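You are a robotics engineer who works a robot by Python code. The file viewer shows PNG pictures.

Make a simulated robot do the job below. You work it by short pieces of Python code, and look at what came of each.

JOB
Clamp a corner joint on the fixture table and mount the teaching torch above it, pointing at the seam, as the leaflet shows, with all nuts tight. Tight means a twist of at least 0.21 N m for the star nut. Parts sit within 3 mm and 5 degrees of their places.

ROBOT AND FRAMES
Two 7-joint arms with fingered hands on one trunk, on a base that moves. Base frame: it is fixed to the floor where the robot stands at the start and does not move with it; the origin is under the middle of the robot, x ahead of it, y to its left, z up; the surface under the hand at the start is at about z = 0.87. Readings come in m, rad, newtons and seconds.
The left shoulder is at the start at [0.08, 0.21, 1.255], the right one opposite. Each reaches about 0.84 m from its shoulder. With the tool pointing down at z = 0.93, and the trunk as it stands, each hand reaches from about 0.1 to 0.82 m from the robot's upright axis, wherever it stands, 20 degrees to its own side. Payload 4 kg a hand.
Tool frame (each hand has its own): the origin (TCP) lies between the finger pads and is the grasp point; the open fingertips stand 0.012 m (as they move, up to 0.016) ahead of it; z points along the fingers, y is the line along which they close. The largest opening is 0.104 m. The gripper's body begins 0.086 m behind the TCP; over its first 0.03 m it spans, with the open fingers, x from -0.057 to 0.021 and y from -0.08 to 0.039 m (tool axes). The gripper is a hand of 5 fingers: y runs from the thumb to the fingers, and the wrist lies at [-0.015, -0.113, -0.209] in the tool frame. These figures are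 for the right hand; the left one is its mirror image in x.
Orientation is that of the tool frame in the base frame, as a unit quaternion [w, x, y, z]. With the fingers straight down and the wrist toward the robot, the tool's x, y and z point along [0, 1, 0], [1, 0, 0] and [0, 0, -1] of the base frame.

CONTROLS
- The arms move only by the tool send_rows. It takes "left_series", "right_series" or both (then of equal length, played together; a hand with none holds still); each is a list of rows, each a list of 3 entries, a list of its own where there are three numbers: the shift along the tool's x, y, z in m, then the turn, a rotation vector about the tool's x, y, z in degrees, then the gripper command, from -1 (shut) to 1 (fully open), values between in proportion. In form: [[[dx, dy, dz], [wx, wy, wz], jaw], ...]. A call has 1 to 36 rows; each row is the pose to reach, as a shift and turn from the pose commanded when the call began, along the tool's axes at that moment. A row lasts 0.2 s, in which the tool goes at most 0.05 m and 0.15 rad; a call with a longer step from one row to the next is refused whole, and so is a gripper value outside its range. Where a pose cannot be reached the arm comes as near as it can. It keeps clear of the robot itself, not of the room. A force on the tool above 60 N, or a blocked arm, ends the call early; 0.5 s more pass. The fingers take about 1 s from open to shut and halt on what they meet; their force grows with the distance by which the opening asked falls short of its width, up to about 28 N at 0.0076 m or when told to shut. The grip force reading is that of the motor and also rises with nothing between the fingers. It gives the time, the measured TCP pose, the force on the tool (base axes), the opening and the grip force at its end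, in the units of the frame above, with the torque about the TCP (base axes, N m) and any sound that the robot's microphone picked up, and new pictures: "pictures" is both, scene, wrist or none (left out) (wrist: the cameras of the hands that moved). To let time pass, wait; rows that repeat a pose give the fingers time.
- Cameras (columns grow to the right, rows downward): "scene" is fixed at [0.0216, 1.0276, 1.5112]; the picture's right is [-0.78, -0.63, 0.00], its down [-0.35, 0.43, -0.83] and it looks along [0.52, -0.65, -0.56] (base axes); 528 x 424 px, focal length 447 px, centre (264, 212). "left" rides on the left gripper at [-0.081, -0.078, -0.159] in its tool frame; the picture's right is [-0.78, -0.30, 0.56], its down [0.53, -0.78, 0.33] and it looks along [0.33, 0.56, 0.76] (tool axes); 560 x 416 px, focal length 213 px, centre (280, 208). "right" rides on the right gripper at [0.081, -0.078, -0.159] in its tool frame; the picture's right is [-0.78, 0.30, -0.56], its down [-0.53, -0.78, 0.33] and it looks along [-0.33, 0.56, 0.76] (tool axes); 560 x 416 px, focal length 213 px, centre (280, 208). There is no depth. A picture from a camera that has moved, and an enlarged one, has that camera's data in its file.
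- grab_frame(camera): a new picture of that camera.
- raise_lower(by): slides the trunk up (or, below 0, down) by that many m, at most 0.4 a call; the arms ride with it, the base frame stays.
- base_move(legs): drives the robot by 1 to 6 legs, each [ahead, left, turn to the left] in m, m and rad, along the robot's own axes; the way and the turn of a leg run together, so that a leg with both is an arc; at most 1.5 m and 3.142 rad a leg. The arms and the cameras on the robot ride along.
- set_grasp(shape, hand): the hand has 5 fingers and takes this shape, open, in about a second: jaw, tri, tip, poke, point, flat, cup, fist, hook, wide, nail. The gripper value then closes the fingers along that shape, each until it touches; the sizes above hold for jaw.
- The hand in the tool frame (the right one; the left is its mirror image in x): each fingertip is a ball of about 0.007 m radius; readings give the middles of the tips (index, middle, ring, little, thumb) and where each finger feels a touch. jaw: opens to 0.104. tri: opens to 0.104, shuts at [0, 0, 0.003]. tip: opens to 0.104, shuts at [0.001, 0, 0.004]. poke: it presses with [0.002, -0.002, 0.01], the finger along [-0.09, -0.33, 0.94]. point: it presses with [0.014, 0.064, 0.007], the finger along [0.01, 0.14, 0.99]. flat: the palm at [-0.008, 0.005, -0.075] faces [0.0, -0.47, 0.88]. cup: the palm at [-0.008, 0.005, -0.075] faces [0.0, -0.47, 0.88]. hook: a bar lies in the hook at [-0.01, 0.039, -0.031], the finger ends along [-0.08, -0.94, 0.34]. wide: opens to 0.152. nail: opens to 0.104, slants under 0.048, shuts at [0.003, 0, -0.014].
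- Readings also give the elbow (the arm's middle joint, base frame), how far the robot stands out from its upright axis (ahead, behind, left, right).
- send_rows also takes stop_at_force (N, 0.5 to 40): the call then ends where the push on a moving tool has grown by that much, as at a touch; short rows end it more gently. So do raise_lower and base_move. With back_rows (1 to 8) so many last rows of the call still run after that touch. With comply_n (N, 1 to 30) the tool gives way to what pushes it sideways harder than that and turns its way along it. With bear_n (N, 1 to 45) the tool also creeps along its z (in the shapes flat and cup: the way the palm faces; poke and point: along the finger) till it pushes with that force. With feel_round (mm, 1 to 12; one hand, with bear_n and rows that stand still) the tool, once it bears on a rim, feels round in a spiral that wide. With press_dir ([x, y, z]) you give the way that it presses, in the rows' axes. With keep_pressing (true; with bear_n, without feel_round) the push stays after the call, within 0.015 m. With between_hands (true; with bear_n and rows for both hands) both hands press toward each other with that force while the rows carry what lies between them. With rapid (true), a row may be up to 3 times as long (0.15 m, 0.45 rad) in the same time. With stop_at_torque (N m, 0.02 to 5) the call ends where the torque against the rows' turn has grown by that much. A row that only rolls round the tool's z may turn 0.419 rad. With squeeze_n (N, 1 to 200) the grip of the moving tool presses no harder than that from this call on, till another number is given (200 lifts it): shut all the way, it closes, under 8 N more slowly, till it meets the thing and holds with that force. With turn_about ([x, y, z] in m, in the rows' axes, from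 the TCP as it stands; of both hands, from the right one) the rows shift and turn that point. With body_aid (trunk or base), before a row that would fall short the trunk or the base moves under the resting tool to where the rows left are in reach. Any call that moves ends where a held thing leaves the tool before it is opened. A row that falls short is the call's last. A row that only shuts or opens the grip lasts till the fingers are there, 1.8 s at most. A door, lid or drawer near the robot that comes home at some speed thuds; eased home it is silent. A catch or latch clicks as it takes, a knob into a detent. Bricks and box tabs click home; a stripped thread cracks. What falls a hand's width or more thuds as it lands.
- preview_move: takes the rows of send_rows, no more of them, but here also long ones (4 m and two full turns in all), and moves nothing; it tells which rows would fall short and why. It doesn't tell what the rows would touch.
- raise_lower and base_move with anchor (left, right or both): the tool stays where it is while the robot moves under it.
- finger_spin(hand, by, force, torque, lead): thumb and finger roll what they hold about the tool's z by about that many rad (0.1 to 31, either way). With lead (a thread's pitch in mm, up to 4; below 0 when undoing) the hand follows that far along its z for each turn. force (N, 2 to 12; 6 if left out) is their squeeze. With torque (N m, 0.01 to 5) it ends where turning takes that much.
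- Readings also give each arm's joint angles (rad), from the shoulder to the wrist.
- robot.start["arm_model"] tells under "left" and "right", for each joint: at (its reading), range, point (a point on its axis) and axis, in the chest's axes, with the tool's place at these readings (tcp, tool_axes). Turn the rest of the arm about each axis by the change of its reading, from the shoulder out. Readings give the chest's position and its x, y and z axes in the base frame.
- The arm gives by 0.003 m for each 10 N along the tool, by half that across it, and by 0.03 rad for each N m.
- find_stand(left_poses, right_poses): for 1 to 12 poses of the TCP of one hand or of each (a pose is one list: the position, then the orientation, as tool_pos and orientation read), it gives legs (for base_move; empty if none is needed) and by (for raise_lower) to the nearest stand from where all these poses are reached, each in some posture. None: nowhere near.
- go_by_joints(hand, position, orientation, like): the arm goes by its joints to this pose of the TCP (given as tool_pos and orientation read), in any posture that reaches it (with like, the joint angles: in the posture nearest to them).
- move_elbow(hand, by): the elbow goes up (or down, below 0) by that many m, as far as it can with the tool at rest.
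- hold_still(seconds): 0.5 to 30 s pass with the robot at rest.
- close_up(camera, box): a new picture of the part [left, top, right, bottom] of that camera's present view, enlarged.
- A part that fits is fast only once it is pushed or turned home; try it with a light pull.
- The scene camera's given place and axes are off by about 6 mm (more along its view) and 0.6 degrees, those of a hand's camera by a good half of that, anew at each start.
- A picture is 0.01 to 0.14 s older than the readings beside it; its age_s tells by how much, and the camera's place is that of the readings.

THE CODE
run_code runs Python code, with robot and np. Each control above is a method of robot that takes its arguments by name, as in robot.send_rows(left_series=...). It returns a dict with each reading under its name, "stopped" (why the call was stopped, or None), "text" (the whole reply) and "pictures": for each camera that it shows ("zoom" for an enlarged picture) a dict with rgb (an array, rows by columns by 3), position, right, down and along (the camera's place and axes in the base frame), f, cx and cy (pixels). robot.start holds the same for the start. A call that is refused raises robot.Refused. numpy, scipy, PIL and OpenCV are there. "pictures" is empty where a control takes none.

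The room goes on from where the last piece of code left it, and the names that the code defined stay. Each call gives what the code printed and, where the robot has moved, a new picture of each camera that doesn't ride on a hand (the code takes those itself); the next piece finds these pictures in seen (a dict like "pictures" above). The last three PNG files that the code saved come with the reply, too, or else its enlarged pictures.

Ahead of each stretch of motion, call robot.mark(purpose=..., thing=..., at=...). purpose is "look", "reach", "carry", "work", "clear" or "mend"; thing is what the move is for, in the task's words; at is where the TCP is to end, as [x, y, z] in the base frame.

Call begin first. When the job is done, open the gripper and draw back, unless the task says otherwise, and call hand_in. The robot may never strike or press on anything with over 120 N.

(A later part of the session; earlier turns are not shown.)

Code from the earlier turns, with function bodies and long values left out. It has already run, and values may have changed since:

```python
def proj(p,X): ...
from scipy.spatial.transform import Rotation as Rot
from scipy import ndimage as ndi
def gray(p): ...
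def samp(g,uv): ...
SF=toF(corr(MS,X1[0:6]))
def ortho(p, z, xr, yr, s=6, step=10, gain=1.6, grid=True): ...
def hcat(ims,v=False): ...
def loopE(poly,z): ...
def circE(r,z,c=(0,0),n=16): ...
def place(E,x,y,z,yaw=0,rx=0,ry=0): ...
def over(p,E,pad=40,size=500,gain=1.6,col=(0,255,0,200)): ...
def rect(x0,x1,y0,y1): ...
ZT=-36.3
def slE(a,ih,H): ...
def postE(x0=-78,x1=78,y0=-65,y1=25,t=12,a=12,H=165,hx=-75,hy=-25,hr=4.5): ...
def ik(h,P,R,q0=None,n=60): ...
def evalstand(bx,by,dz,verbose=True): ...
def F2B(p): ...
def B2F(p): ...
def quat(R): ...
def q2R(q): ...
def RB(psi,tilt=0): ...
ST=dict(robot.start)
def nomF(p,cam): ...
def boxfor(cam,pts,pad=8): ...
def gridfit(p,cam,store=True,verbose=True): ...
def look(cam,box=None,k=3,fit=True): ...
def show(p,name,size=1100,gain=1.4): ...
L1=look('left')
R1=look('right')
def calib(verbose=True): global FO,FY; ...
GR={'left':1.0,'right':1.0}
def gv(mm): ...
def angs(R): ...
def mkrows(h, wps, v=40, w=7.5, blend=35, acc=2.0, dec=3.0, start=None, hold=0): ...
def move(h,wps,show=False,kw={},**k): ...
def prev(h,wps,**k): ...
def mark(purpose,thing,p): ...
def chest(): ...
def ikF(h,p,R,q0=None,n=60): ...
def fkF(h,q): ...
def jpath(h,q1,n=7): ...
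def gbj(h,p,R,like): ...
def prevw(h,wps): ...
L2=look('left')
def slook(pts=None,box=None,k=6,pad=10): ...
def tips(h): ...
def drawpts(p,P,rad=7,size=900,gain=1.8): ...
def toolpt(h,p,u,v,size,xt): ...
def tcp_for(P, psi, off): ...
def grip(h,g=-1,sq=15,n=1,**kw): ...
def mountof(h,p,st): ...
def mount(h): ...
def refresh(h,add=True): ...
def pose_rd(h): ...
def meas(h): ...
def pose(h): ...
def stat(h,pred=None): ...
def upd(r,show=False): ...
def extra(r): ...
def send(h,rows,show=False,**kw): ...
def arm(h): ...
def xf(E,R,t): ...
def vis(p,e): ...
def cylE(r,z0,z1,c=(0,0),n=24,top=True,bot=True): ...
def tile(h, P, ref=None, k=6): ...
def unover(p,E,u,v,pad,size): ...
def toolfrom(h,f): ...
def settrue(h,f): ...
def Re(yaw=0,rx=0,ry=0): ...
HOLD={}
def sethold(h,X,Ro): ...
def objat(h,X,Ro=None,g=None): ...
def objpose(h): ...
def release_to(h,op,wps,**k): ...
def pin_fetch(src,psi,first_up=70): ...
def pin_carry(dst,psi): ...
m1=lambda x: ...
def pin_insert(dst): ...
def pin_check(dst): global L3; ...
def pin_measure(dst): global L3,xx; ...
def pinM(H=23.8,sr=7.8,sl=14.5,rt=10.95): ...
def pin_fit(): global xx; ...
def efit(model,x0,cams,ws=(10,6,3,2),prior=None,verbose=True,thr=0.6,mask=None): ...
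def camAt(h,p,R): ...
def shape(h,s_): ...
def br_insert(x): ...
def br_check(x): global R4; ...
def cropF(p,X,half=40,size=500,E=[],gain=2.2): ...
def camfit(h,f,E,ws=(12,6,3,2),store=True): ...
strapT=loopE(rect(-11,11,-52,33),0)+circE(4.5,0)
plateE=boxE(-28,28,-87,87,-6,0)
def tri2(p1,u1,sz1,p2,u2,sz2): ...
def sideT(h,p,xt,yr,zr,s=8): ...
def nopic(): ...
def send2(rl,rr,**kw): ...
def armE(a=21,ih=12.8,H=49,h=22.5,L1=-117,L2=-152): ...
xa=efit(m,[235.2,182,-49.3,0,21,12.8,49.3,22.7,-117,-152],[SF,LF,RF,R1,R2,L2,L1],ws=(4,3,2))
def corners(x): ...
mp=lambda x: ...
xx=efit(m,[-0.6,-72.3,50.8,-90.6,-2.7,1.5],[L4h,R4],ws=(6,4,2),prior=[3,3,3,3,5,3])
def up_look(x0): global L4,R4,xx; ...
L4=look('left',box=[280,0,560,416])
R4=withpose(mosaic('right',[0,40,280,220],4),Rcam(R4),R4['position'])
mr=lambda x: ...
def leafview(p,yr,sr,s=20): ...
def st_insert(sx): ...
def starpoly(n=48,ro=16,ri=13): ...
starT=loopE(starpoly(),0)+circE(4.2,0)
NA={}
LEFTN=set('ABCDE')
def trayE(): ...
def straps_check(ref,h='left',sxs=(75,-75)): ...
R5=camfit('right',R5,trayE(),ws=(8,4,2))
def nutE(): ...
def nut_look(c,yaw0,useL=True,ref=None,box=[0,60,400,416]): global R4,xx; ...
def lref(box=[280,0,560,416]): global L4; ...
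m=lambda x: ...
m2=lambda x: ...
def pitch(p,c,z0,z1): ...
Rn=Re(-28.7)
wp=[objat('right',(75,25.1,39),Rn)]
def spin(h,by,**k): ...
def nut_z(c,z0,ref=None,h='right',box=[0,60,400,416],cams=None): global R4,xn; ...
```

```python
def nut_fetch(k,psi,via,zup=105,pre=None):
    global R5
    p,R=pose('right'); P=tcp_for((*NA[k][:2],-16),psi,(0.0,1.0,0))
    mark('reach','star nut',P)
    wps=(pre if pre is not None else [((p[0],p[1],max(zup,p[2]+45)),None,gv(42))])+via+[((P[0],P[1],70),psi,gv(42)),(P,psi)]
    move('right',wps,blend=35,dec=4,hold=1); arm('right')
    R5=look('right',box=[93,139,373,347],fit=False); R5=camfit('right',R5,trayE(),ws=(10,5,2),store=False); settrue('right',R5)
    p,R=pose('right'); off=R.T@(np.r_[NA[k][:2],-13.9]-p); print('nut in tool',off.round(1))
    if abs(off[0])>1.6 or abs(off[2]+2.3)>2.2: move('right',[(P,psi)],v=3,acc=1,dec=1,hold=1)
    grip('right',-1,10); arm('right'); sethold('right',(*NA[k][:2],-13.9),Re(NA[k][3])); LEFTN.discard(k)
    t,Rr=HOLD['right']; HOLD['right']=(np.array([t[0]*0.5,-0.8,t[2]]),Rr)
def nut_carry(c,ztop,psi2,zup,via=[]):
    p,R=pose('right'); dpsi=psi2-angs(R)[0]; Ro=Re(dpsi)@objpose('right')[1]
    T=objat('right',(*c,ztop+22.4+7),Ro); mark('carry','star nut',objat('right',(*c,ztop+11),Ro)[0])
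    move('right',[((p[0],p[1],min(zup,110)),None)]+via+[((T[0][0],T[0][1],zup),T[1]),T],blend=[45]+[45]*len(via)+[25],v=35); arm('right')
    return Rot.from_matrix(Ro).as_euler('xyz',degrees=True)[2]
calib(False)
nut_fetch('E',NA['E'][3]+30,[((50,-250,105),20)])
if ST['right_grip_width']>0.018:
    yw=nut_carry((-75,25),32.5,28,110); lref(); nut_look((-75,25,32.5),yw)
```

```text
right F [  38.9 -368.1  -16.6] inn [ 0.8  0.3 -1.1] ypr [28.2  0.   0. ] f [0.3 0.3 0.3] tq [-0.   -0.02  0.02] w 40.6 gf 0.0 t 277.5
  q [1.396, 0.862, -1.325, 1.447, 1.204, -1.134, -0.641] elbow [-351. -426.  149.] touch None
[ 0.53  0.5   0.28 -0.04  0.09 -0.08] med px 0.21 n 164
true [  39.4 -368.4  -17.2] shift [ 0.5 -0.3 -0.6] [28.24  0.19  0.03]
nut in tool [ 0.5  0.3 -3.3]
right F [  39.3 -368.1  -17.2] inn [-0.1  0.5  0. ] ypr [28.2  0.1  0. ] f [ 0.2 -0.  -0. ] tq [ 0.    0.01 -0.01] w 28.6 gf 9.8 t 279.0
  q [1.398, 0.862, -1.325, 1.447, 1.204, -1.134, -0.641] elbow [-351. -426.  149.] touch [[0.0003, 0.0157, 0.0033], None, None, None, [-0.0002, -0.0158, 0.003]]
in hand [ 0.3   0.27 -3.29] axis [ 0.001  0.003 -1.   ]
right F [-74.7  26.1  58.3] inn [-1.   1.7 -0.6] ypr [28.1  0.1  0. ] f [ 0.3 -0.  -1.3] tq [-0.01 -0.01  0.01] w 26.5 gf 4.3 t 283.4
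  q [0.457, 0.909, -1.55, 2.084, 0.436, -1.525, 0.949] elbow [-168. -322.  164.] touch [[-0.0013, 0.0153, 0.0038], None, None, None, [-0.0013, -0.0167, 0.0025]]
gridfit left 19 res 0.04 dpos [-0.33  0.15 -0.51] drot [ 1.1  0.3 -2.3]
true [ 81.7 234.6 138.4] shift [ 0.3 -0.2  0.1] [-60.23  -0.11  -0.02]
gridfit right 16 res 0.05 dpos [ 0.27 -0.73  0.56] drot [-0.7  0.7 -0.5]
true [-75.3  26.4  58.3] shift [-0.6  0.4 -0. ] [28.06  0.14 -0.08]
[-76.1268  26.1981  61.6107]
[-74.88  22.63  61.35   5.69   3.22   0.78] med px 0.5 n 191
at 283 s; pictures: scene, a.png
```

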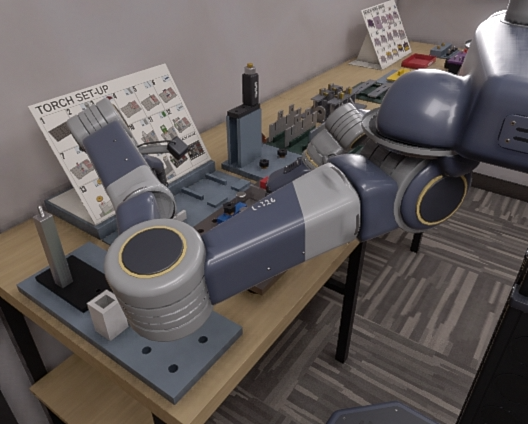

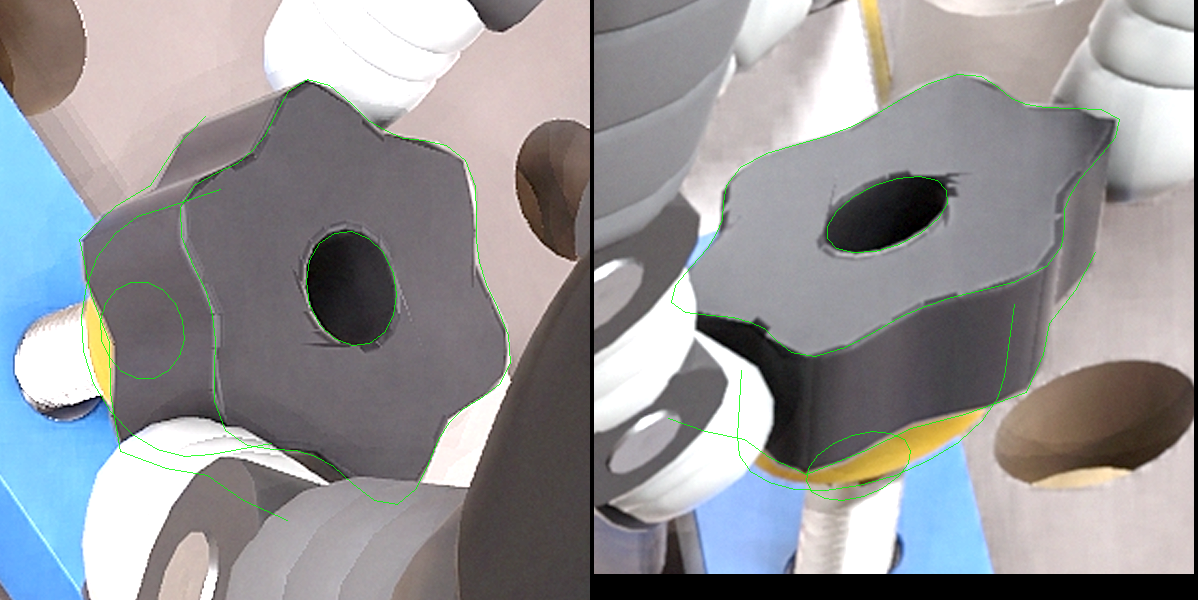

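```python
def nut_insert(c,ztop,depth=12.2):
    sethold('right',xx[:3],Re(*xx[3:6])); Rn=Re(xx[3])
    wp=[objat('right',(*c,ztop+22.4+2.5),Rn),objat('right',(*c,ztop+22.4-depth),Rn)]
    mark('work','star nut onto the stud',wp[-1][0])
    r=move('right',wp,v=1.8,w=1.5,blend=1,acc=1,dec=5,hold=1,kw=dict(stop_at_force=3)); arm('right'); return r
r=nut_insert((-75,25),32.5); nut_look((-75,25,32.5),xx[3])
```

```text
in hand [-3.58 -1.38 -3.03] axis [-0.059 -0.006 -0.998]
right F [-75.3  28.7  39.9] inn [0.2 0.1 1. ] ypr [28.1 -0.3 -3.3] f [-2.8  1.6  0.9] tq [ 0.01 -0.04 -0.02] w 25.8 gf 9.1 t 286.9
  q [0.421, 0.906, -1.607, 2.044, 0.372, -1.529, 0.974] elbow [-166. -318.  161.] touch [[-0.0018, 0.0138, 0.0044], None, None, None, [-0.0007, -0.0153, 0.0034]]
gridfit right 16 res 0.04 dpos [-0.6  -0.22 -0.42] drot [-1.1 -0.8  0.4]
true [-75.2  28.7  40.3] shift [0.1 0.  0.3] [28.1  -0.23 -3.33]
[-74.819   25.0739  43.515 ]
[-75.08  24.85  43.73   1.91   0.17  -1.36] med px 0.51 n 197
at 287 s; pictures: scene, a.png
```

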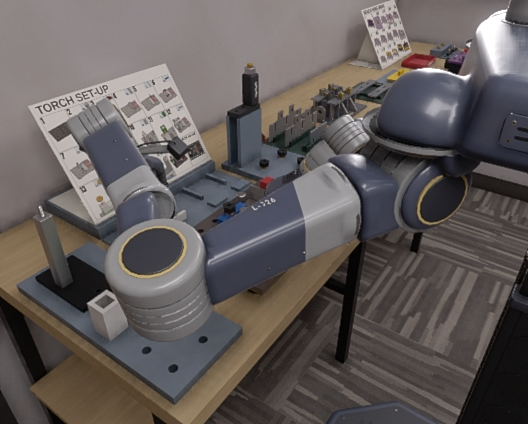

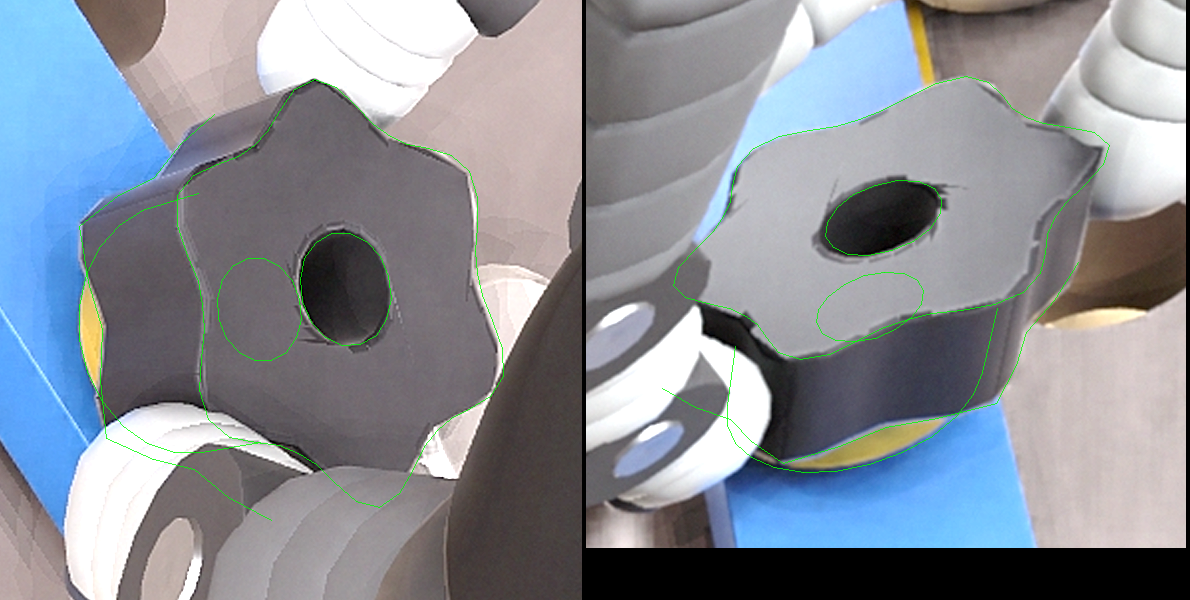

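```python
def recentre(c,ztop_nut,psi):
    P=tcp_for((*c,ztop_nut-2.8),psi,(0,-0.8,0)); g=gv(38); GR['right']=g
    rows=[[[0,0,0],[0,0,0],g]]+mkrows('right',[(P,psi)],v=3,w=2.5,acc=1,dec=1); send('right',rows)
mark('work','star nut: run down and tighten',(-74.3,25.4,37))
recentre((-75,25),43.5,28)
r=spin('right',19,lead=1.25,torque=0.32,force=6)
if not r['stopped']: r=spin('right',6,lead=1.25,torque=0.32,force=6)
lref(); hcat([nut_z((-75,25),40),straps_check(L4)]).save('a.png')
```

```text
right F [-74.1  24.8  41. ] inn [ 0.3 -1.2  0.5] ypr [28.  -0.   0.1] f [ 0.7 -0.2  1. ] tq [-0.03 -0.04 -0.02] w 37.9 gf 0.0 t 289.6
  | fingers rolled: 17.331 strokes: 23
{'stopped': None, 't': 362.3, 'fingers rolled': 17.331, 'strokes': 23}
right F [-61.7  34.2  36.4]  ypr [105.9   0.    0.5] f [ 1.7 -0.6 -0.5] tq [0.   0.06 0.  ] w 36.8 gf 0.0 t 362.3
STOPPED it turns too hard, or the strokes slip, at about 0.14 N m
  | fingers rolled: 1.169 strokes: 3 stopped: it turns too hard, or the strokes slip, at about 0.14 N m
{'stopped': 'it turns too hard, or the strokes slip, at about 0.14 N m', 't': 385.3, 'fingers rolled': 1.169, 'strokes': 3}
right F [-52.9  41.5  20.2]  ypr [86.9  0.1  0.6] f [1.7 6.  1.6] tq [-0.13  0.04  0.07] w 23.7 gf 0.0 t 385.3
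gridfit left 15 res 0.05 dpos [-0.95  0.94 -0.95] drot [-1.6 -0.5  1.9]
true [ 81.8 235.8 137.8] shift [ 0.1  1.2 -0.6] [-60.23  -0.02  -0.08]
gridfit right 7 res 0.03 dpos [-0.01  0.24  0.23] drot [-0.3 -1.2  0.7]
true [-52.9  41.7  20.9] shift [-0.   0.2  0.6] [86.94  0.13  0.61]
[-75.03  25.02  39.72  50.97  -0.86  -0.05] med px 0.53 n 134
[74.54 24.94 17.33 -0.09 -0.1  -0.06] med px 0.38 n 78
[-74.86  24.17  17.4    1.47   0.19  -0.02] med px 0.32 n 85
at 385 s; pictures: scene, a.png
```

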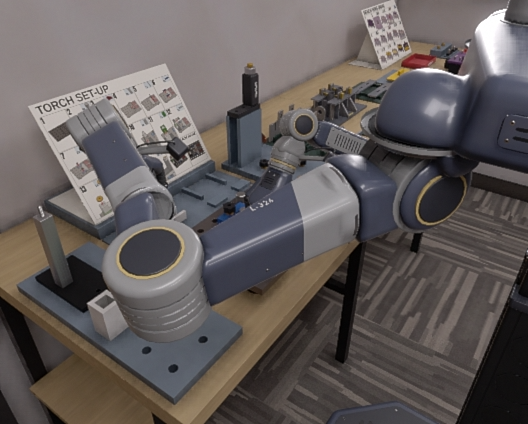

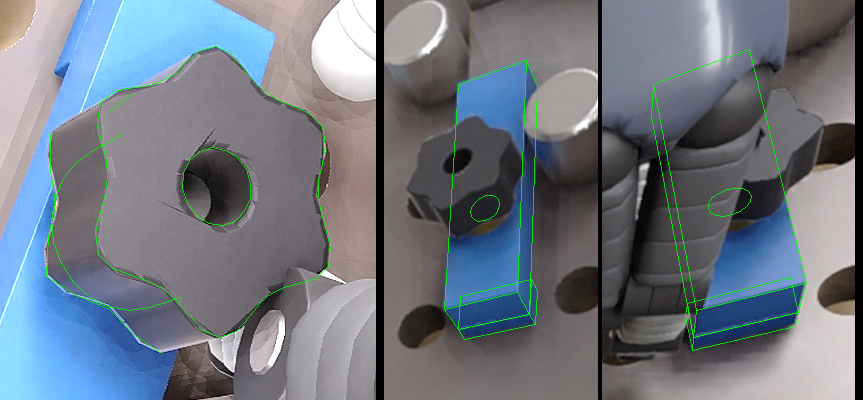

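```python
arm('right'); print(tips('right').round(1))
hcat([drawpts(R4,tips('right'),size=800),drawpts(tile('left',(-55,25,25),L4,k=3),tips('right'),size=700)]).save('a.png')
```

```text
q [0.276, 0.545, -0.86, 1.682, 0.908, -1.541, -0.707] elbow [-239. -253.   86.] touch [None, None, None, None, [-0.0007, -0.0291, -0.0021]]
[[-51.9  61.5  17.2]
 [-44.   37.2  67.9]
 [-27.7  33.7  75.6]
 [-16.3  31.4  82.3]
 [-54.8  22.5  18.4]]
at 385 s; pictures: a.png
```

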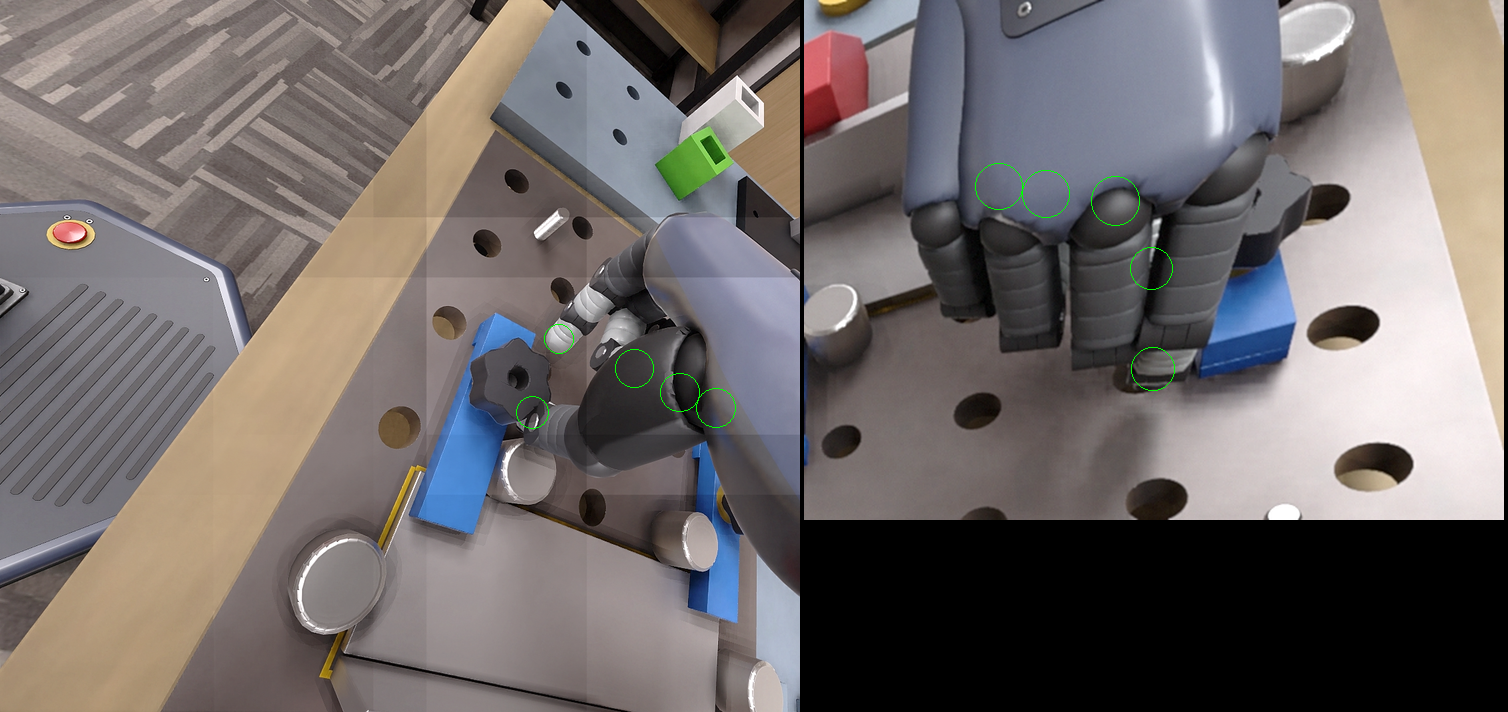

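```python
p,R=pose('right'); P=tcp_for((-75,25,36.5),81,(0,-0.8,0))
mark('mend','star nut on the near strap: grip anew to tighten',P)
move('right',[(p+[5,7,3],None),(p+[6,8,42],None),(P+[0,0,26],81,gv(42)),(P,81)],v=12,blend=[3,10,8],acc=1,dec=3,hold=1); arm('right')
R4=look('right'); settrue('right',R4); print(tips('right')[[0,4]].round(1))
m=lambda x: place(cylE(12.2,-23.8,-1.2,top='s')+circE(10.95,0,n=24),x[0],x[1],x[2])
x=efit(m,[-50,0,24],[R4],ws=(5,3),prior=[.05,.05,3])
drawpts(R4,tips('right'),size=800).save('a.png')
```

```text
right F [-75.2  21.3  35.3] inn [-0.3 -4.5 -1.2] ypr [80.9 -0.1 -0.1] f [ 0.4 -0.  -2. ] tq [-0.01  0.03  0.02] w 41.2 gf 0.0 t 387.8
  q [0.347, 0.449, -0.867, 1.857, 0.808, -1.606, -0.607] elbow [-266. -256.   72.] touch None
gridfit right 6 res 0.03 dpos [ 0.    0.19 -0.29] drot [1.1 1.4 0.9]
true [-74.8  21.5  34.8] shift [ 0.4  0.2 -0.4] [80.9  -0.11  0.  ]
[[-70.1  49.2  30.9]
 [-79.1  -7.4  32.4]]
[-50.01   0.02  22.45] med px 0.64 n 30
at 388 s; pictures: scene, a.png
```

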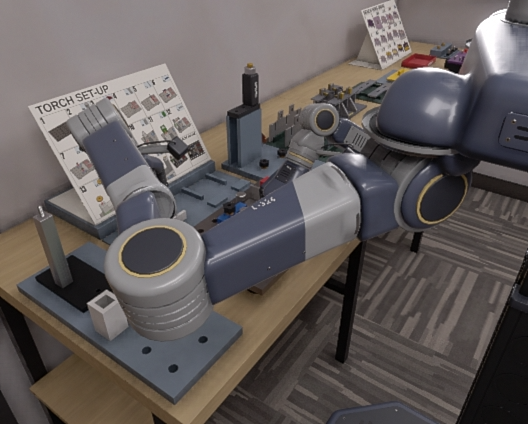

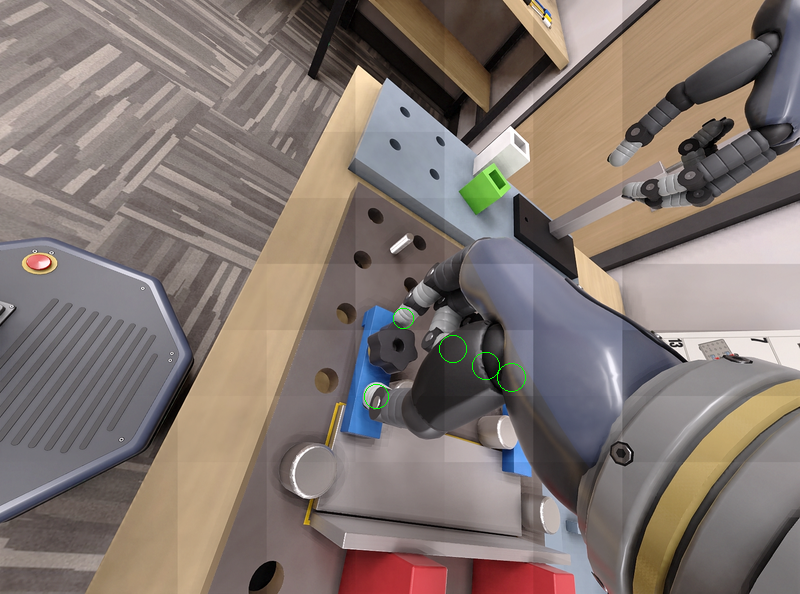

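```python
mark('work','star nut: tighten',P)
move('right',[(P,81)],v=3,acc=1,dec=1,hold=1)
R4=look('right',box=[93,130,373,400],fit=False); R4=camfit('right',R4,place(nutE(),-75,25,39.7,51)+place(strapT,-74.9,24.6,17.3,1.4)+place(plateE,0.2,-40.1,6,90)+circE(10.95,24,(-100,-50)),ws=(8,4,2),store=False); settrue('right',R4)
grip('right',-1,24); arm('right')
def twist(h,deg,tq=0.3,step=2.0):
    n=int(deg/step); rows=[[[0,0,0],[0,0,float(step*(i+1))],GR[h]] for i in range(n)]
    r=send(h,rows,stop_at_torque=tq); arm(h); return r
nopic()
```

```text
right F [-74.4  25.7  36.8] inn [ 1.  -0.2  0.7] ypr [80.9 -0.1 -0. ] f [-0.4 -0.2 -0.5] tq [0. 0. 0.] w 41.2 gf 0.1 t 388.8
[-0.45 -0.72  1.14 -0.15  0.46 -0.1 ] med px 0.47 n 301
true [-73.4  26.4  35.7] shift [ 0.9  0.7 -1.1] [80.91  0.04 -0.48]
right F [-73.5  25.8  36.3] inn [-0.1 -1.2  1.3] ypr [80.8 -0.  -0.3] f [-0.  -0.2  0.1] tq [ 0.    0.01 -0.03] w 22.0 gf 23.6 t 390.3
  q [0.332, 0.461, -0.866, 1.852, 0.808, -1.6, -0.59] elbow [-263. -255.   76.] touch [[0.0006, 0.0154, 0.0035], None, None, None, [0.0002, -0.0155, 0.0027]]
at 390 s; pictures: scene, n.png
```

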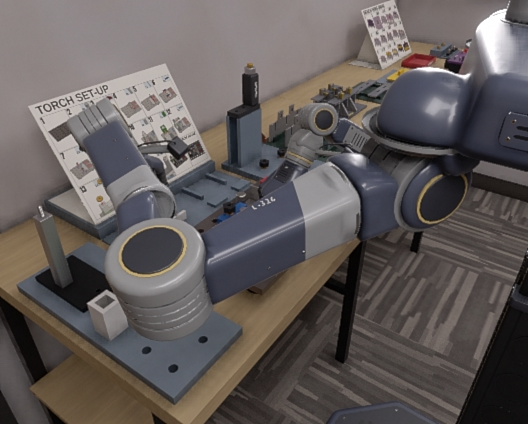

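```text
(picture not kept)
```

```python
r=twist('right',60,0.3)
R4=look('right',box=[93,130,373,400],fit=False); R4=camfit('right',R4,place(strapT,-74.9,24.6,17.3,1.4)+place(plateE,0.2,-40.1,6,90)+circE(10.95,24,(-100,-50))+circE(4.2,39.7,(-75,25)),ws=(8,4,2),store=False)
nut_z((-75,25),39.7,cams=[tile('right',(-75,25,32),R4)]).save('a.png')
```

```text
STOPPED stopped in row 10 (right hand): the torque grew by the amount asked; the commanded pose is now the measured one
  | stopped in row 10 (right hand): the torque grew by the amount asked; the commanded pose is now the measured one
right F [-75.1  26.5  36.4]  ypr [64.7 -0.1  0.4] f [-0.4 -1.6  2. ] tq [0.01 0.03 0.31] w 20.4 gf 23.7 t 393.4
  q [0.318, 0.361, -0.873, 1.951, 0.585, -1.562, -0.344] elbow [-288. -246.   64.] touch [[0.0, 0.0132, 0.0039], None, None, None, [-0.0051, -0.0153, 0.0038]]
[ 1.35 -0.18 -1.38  0.05  0.19 -0.15] med px 0.32 n 197
[-75.03  25.24  39.7   49.19  -0.84  -1.04] med px 0.44 n 116
at 393 s; pictures: scene, a.png
```

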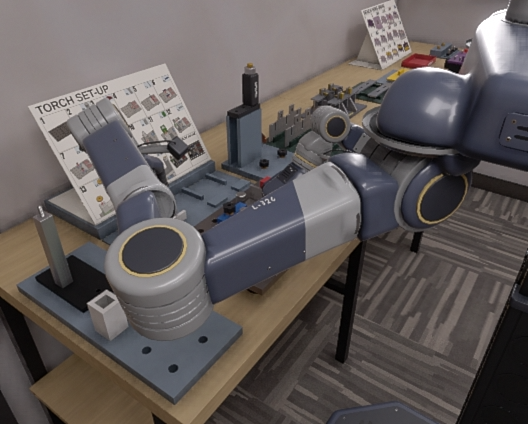

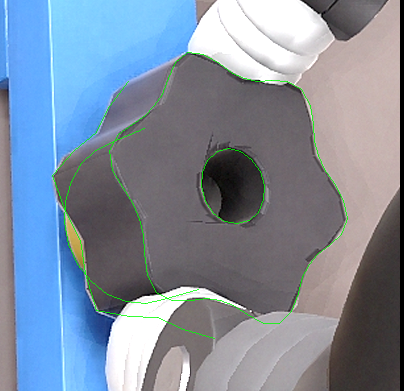

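```python
m=lambda x: place(postE(*x[4:]),*x[:4])
xpo=efit(m,[231,369.7,-36.3,0,-92,64,-65,25,12,12.1,162,-75,-25,4.5],[SF,L1,L2,R1],ws=(6,4,2),thr=0.3)
p,R=pose('right'); g=gv(42); GR['right']=g
rr=[[[0,0,0],[0,0,-4.0],g]]*2+mkrows('right',[((p[0],p[1],115),None),((100,-250,130),50)],blend=40)
rl=mkrows('left',[((130,290,205),-35,gv(42)),((231,369.5,205),0),((231,369.5,180),0)],blend=[50,15])
mark('reach','post with base (right hand draws back)',(231,369.5,131))
r=send2(rl,rr)
R4=look('right',box=[0,0,374,416]); settrue('right',R4)
L5=look('left',fit=False); L5=camfit('left',L5,m(xpo)+place(armE(*xa[4:]),*xa[:4])); settrue('left',L5)
hcat([show(R4,None,700),show(L5,None,900)]).save('a.png')
```

```text
[230.1  370.   -35.54   0.02 -92.02  65.89 -64.77  24.89  11.23  12.18 163.98 -74.98 -24.94   4.37] med px 0.24 n 983
left F [231.4 368.6 180. ] inn [ 0.8 -1.9 -0. ] ypr [-0.1  0.1  0.1] f [ 0.2 -0.5  0.4] tq [-0.   -0.02  0.02] w 39.7 gf 0.0 t 397.6
  q [0.812, 1.658, -1.562, 0.969, 1.518, -0.984, 0.19] elbow [-177.  450.  372.] touch None
right F [  95.5 -252.6  130.3] inn [-4.5 -2.6  0.3] ypr [49.8  0.1 -0.1] f [-0.9  0.7  0.4] tq [-0.02 -0.03 -0.01] w 41.7 gf 0.1 t 397.6
  q [0.649, 0.899, -0.468, 1.417, 0.97, -1.754, -0.721] elbow [-198. -340.  144.] touch None
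gridfit right 16 res 0.02 dpos [0.39 0.97 0.37] drot [-0.6  0.   1.4]
true [  96.3 -252.   130.7] shift [0.8 0.6 0.4] [49.81  0.16 -0.13]
[-0.53  0.13 -0.99  0.02 -0.02 -0.04] med px 0.26 n 478
true [231.6 367.8 181. ] shift [ 0.2 -0.8  1. ] [-0.11  0.22  0.14]
at 398 s; pictures: scene, a.png
```

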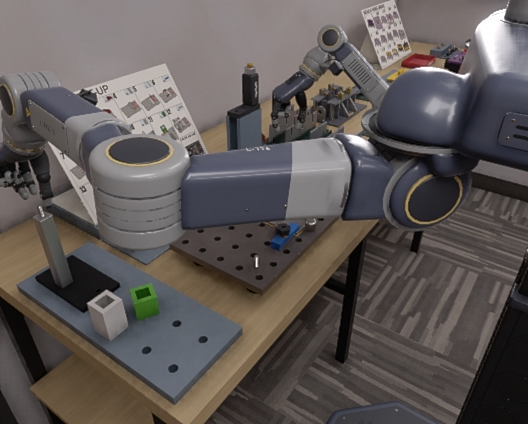

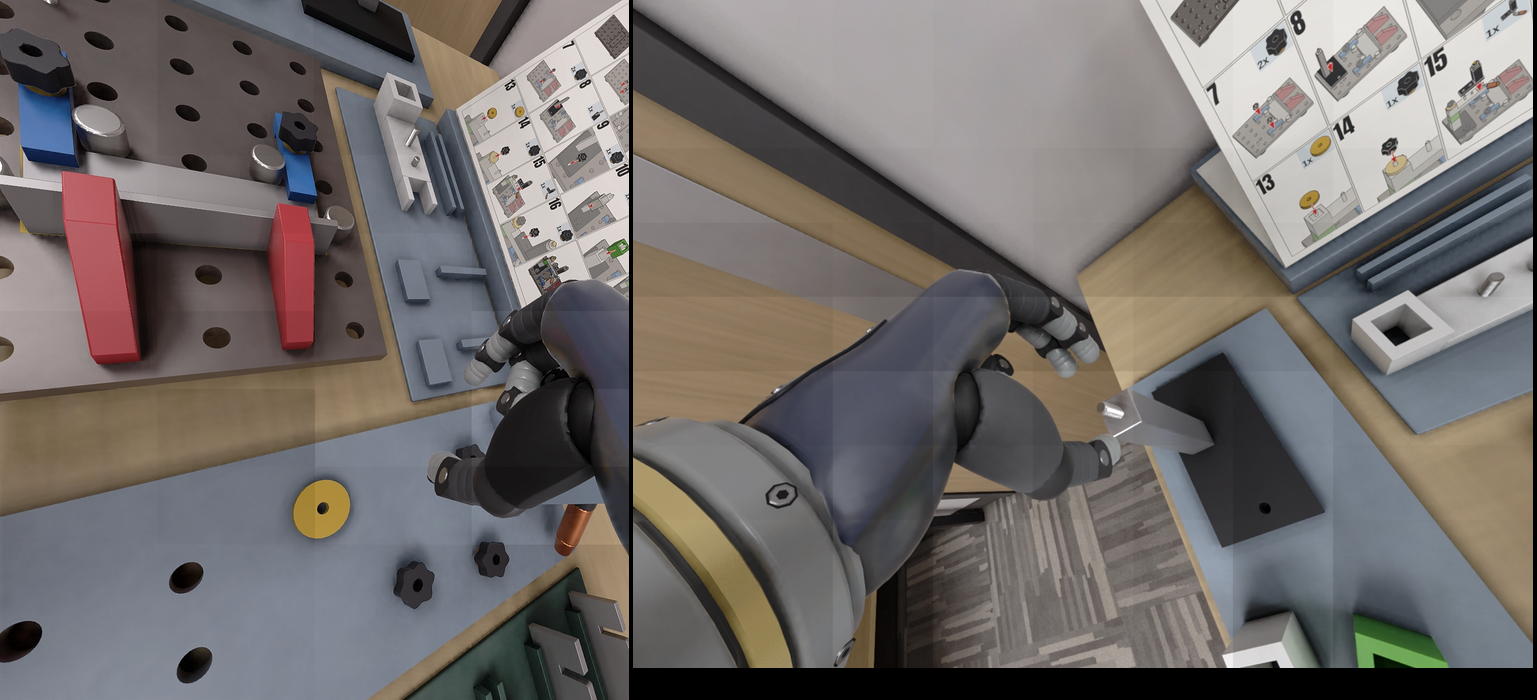

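```python
PM=lambda: postE(-92,65.5,-65,25,12,12.15,164,-75,-25,4.4)
r=move('left',[((230.4,368.9,132.5),0)],v=15,acc=1,dec=3,hold=1); arm('left')
L5=look('left',box=[186,70,560,416],fit=False); L5=camfit('left',L5,place(PM(),230.1,370,-36.3)+place(armE(*xa[4:]),*xa[:4])); settrue('left',L5); print(tips('left').round(1))
s1=slook([[230,370,140]]); a=tile('left',(230,370,130),L5)
hcat([drawpts(s1,tips('left'),size=650),drawpts(a,tips('left'),size=650)]).save('a.png')
```

```text
left F [229.5 368.4 131.8] inn [-1.8 -0.9 -1.5] ypr [-0.1 -0.2 -0.1] f [ 0.3  0.4 -0.1] tq [-0.02  0.    0.03] w 39.7 gf 0.1 t 399.4
  q [0.817, 1.566, -1.587, 0.974, 1.459, -0.92, 0.199] elbow [-182.  451.  347.] touch None
[-0.9  -1.14 -1.06 -0.01 -0.05 -0.14] med px 0.3 n 504
true [229.4 369.1 132.5] shift [-0.   0.7  0.7] [-0.07 -0.34 -0.15]
[[257.  360.  128.3]
 [256.4 377.1 128.2]
 [223.3 394.1 188.3]
 [221.8 405.9 194.7]
 [201.2 369.9 129.4]]
at 399 s; pictures: scene, a.png
```

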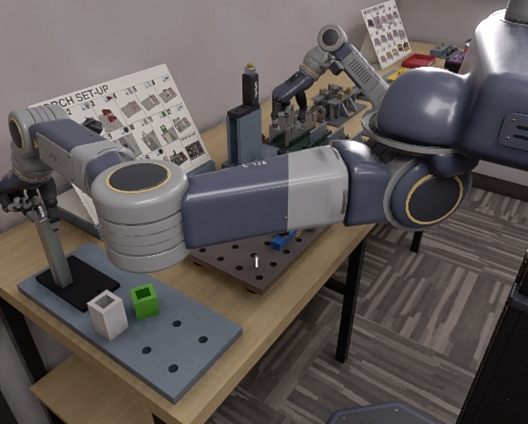

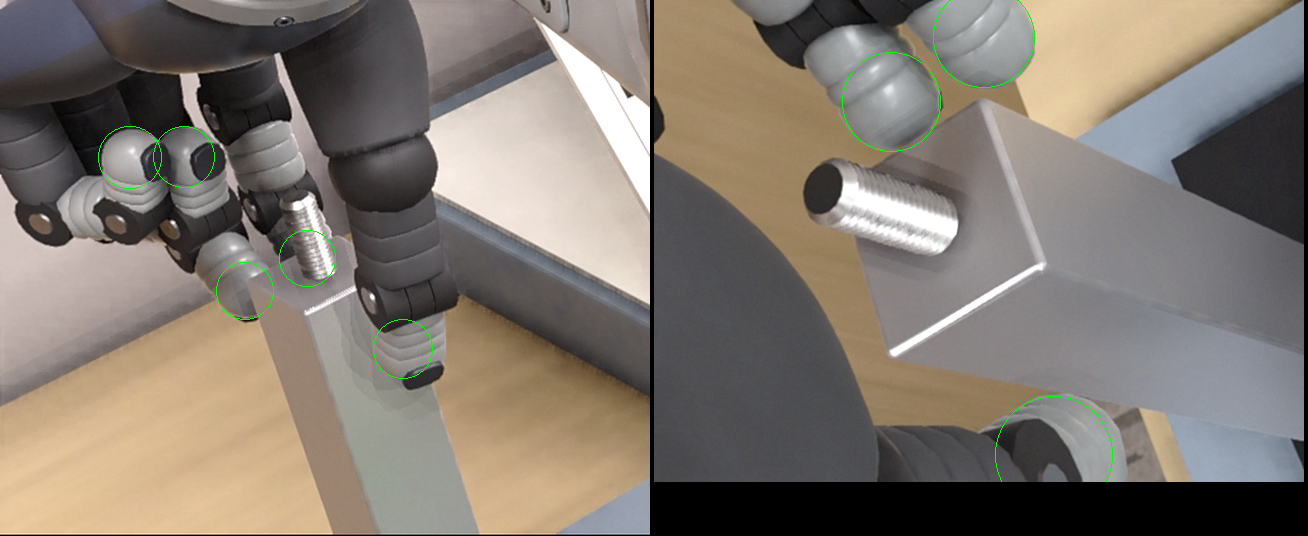

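```python
r=send('left',[[[0.0011,0.0007,0],[0,0,0],GR['left']],[[0.0011,0.0007,0],[0,0,0],-1.0]],squeeze_n=200); arm('left'); f0=np.array(ST['left_force'])
p,R=pose('left'); sethold('left',(230.1,370,-36.3),np.eye(3))
mark('carry','post with base',objat('left',(0,150,0))[0])
r=move('left',[(p+[0,0,32],None)],v=8,acc=2,dec=2,hold=3); arm('left')
L5=look('left',box=[186,70,560,416],fit=False); L5=camfit('left',L5,place(armE(*xa[4:]),*xa[:4])+place(slE(21,12.8,69.5),64.4,387.4,ZT,-0.25)+loopE(rect(-130,320,245,425),ZT),store=False); settrue('left',L5)
s1=slook([[140,300,-36],[300,400,-36],[230,370,175]],k=4); X,Ro=objpose('left')
hcat([over(c,place(PM(),*X),size=700,gain=2.5) for c in (L5,s1)]).save('a.png')
```

```text
left F [230.2 369.8 131.9] inn [ 0.  -0.9 -1.2] ypr [-0.1 -0.3 -0.2] f [-0.8 -1.4  0.7] tq [-0.02 -0.04 -0.03] w 17.2 gf 27.9 t 401.7
  q [0.817, 1.564, -1.583, 0.969, 1.461, -0.92, 0.19] elbow [-179.  451.  346.] touch [[-0.008, 0.0131, 0.0033], [0.0084, 0.0129, 0.0034], None, None, [0.0, -0.0127, 0.0041]]
in hand [  0.66   0.91 168.21] axis [-0.003 -0.006 -1.   ]
left F [230.1 369.4 164.2] inn [-0.  -0.9  0.6] ypr [-0.1 -0.3 -0.1] f [-0.   0.  -7.8] tq [ 0.02 -0.07  0.01] w 16.6 gf 28.3 t 404.8
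  q [0.819, 1.616, -1.553, 0.974, 1.487, -0.972, 0.19] elbow [-179.  452.  366.] touch [[-0.0079, 0.0135, 0.0038], [0.0089, 0.0131, 0.0041], None, None, [0.0002, -0.012, 0.0032]]
[-0.31 -0.3   1.21 -0.16 -0.1   0.03] med px 0.13 n 353
true [231.  369.5 163.1] shift [ 0.9  0.2 -1.1] [-0.17 -0.26 -0.12]
at 405 s; pictures: scene, a.png
```

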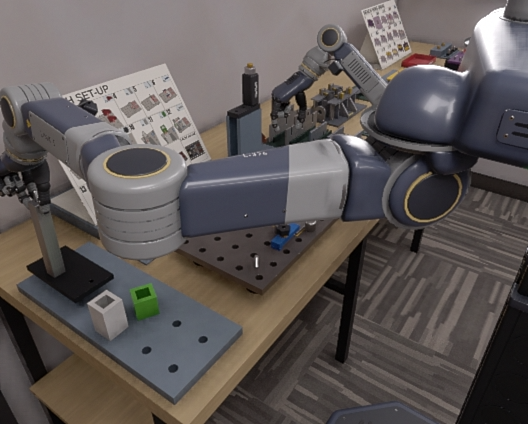

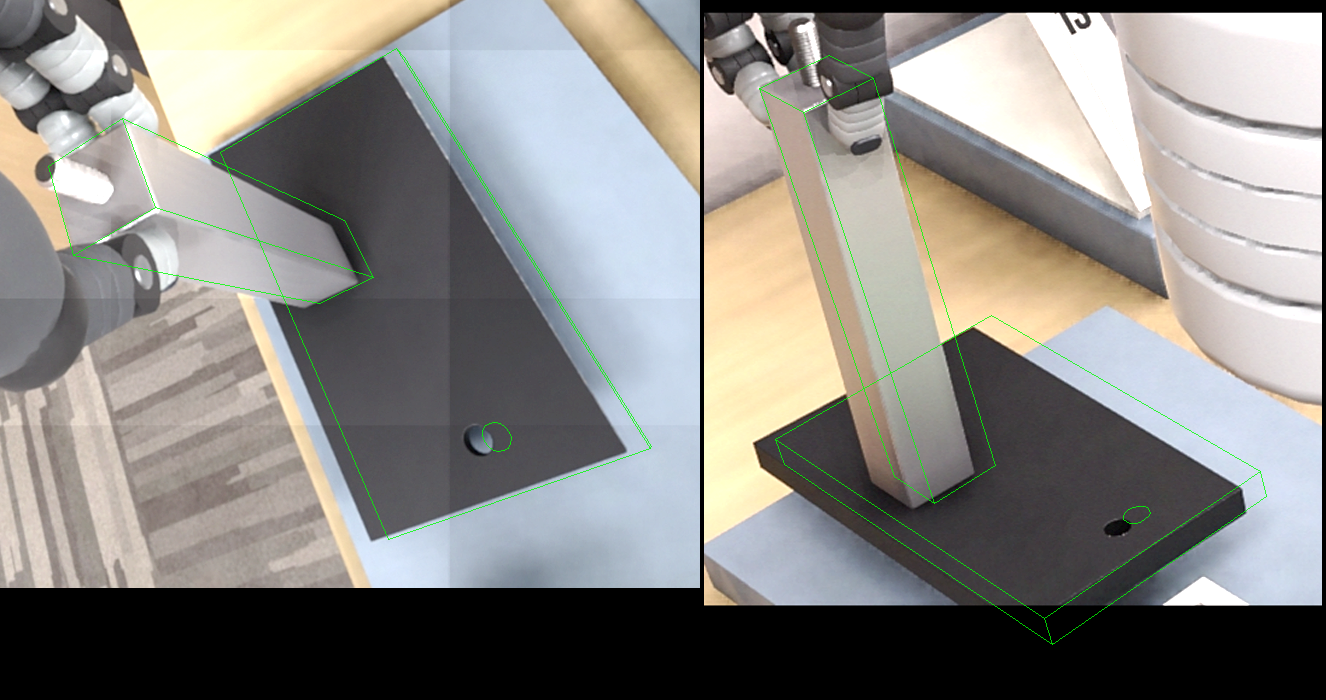

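```python
m=lambda x: place(PM(),*x[:6])
xx=efit(m,[231,377.5,-5,0,2.7,0],[L5,s1],ws=(14,8,4,2),prior=[3,3,3,3,3,3],thr=0.3)
p,R=pose('left')
Rh=Re(0,-1.9*xx[4],-1.5*xx[5])@R
wp=[((p[0],p[1],238),None),((0,150,238),Rh),((0,150,208),Rh)]
prev('left',wp,blend=[30,20],v=25)
hcat([over(c,m(xx),size=500,gain=2.5) for c in (L5,s1)]).save('a.png')
```

```text
[232.42 377.16  -4.85   0.02   2.26  -0.59] med px 0.46 n 525
19 every row is in reach
left fingertips at the last pose, as now bent (base frame): [[0.568, 0.507, 1.111], [0.566, 0.524, 1.111], [0.544, 0.544, 1.178], [0.542, 0.556, 1.182], [0.533, 0.513, 1.112]]
at 405 s; pictures: scene, a.png
```

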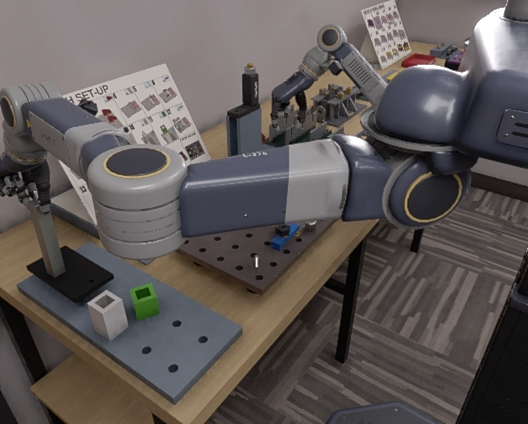

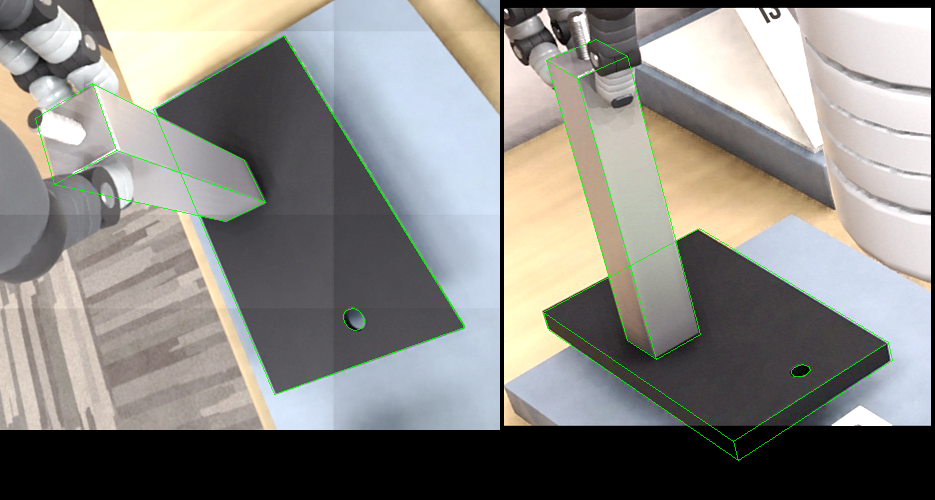

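```python
r=move('left',wp,blend=[30,20],v=25,acc=3,dec=4,hold=1); arm('left')
def post_look(x0):
    global L4,R4,xx
    L4=look('left',box=[186,0,560,416]); settrue('left',L4)
    R4=look('right',box=[0,0,374,416]); 
    m=lambda x: place(PM(),*x[:6]); a=tile('right',(0,120,x0[2]+20),R4,k=2.5)
    xx=efit(m,x0,[L4,a],ws=(14,8,4,2),prior=[3,3,3,3,3,3],thr=0.3)
    print('hole bottom',(Re(*xx[3:6])@[-75,-25,0]+xx[:3]).round(2))
    hcat([over(c,m(xx)+circE(4,26.3,(-75,125)),size=750,gain=2.5) for c in (L4,a)]).save('a.png')
p,_=pose('left'); post_look([p[0]+0.5,p[1]+0.5,p[2]-168,0,0,0])
```

```text
left F [  0.1 149.6 208.1] inn [ 0.2 -0.9  0.2] ypr [ 0.  -1.  -4.3] f [-0.6  0.2 -8.1] tq [ 0.07 -0.02  0.01] w 16.2 gf 28.0 t 409.9
  q [0.892, 1.665, -1.325, 2.08, 1.206, -1.449, 1.236] elbow [-198.  466.  372.] touch [[-0.0083, 0.0128, 0.0041], [0.0094, 0.0134, 0.0043], None, None, [0.0008, -0.0119, 0.003]]
gridfit left 14 res 0.07 dpos [ 0.53  0.41 -0.  ] drot [-1.4  0.9  0.9]
true [  0.5 149.6 208.6] shift [0.4 0.1 0.5] [ 0.24 -1.01 -4.35]
gridfit right 14 res 0.03 dpos [0.32 0.96 0.53] drot [-0.8  0.   1.3]
[  0.78 155.38  39.57  -0.77   1.78  -0.23] med px 0.32 n 304
hole bottom [-74.54 131.4   38.5 ]
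at 410 s; pictures: scene, a.png
```

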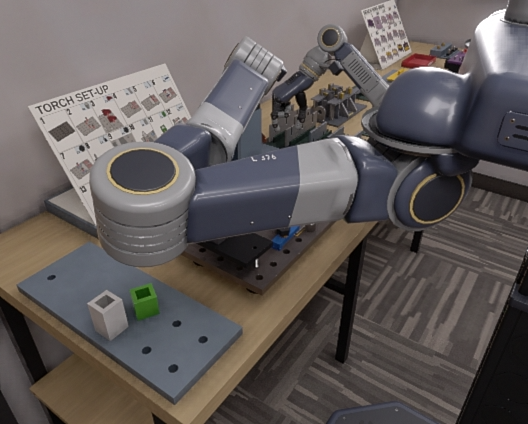

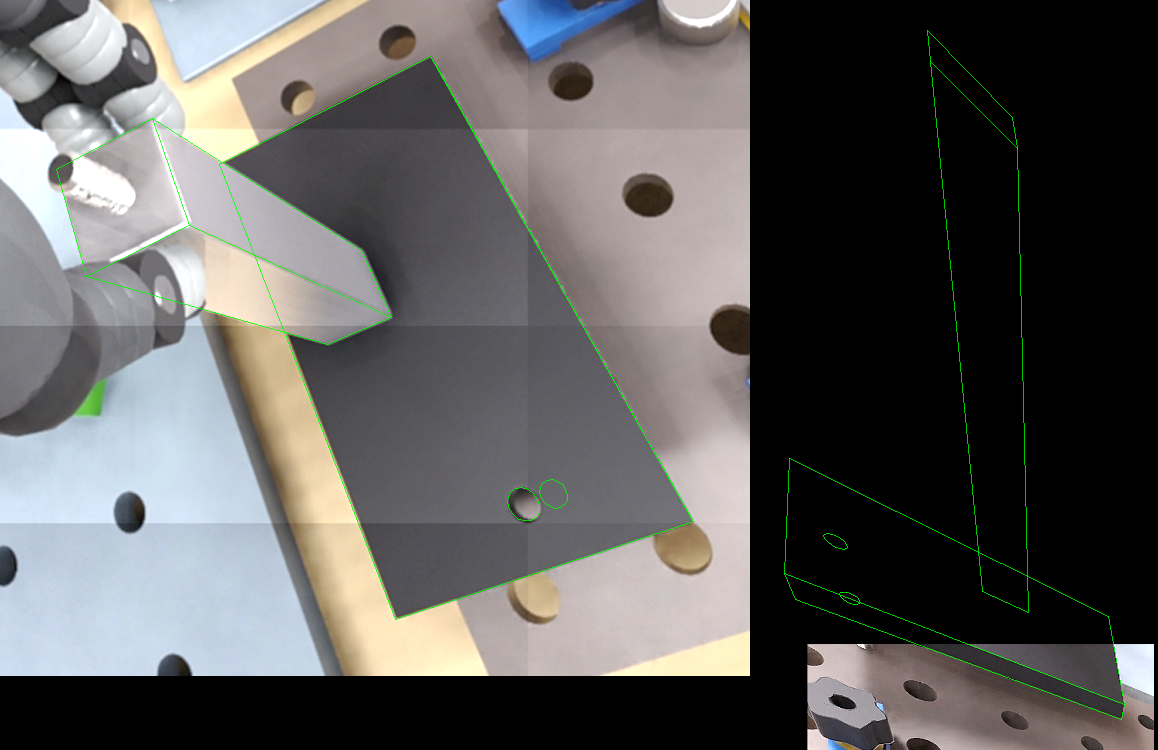

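```python
s1=slook([[130,290,-36],[310,410,-36],[130,410,-36],[310,290,-36]],k=4); s2=slook([[-92,85,40],[-92,175,40],[0,175,40],[-75,125,0]])
m=lambda x: place(PM(),*x[:6]); xx=efit(m,xx,[L4,s2,tile('right',(0,120,60),R4,k=2.5)],ws=(4,2),prior=[3,3,3,3,3,3],thr=0.3); print('hole bottom',(Re(*xx[3:6])@[-75,-25,0]+xx[:3]).round(2))
hcat([ortho(s1,ZT,(130,310),(290,410),s=4),over(s2,m(xx)[:12]+circE(4,26.3,(-75,125)),size=800,gain=2.5)]).save('a.png')
```

```text
[  0.68 155.31  40.34  -0.69   1.9   -0.28] med px 0.42 n 403
hole bottom [-74.61 131.22  39.14]
at 410 s; pictures: a.png
```

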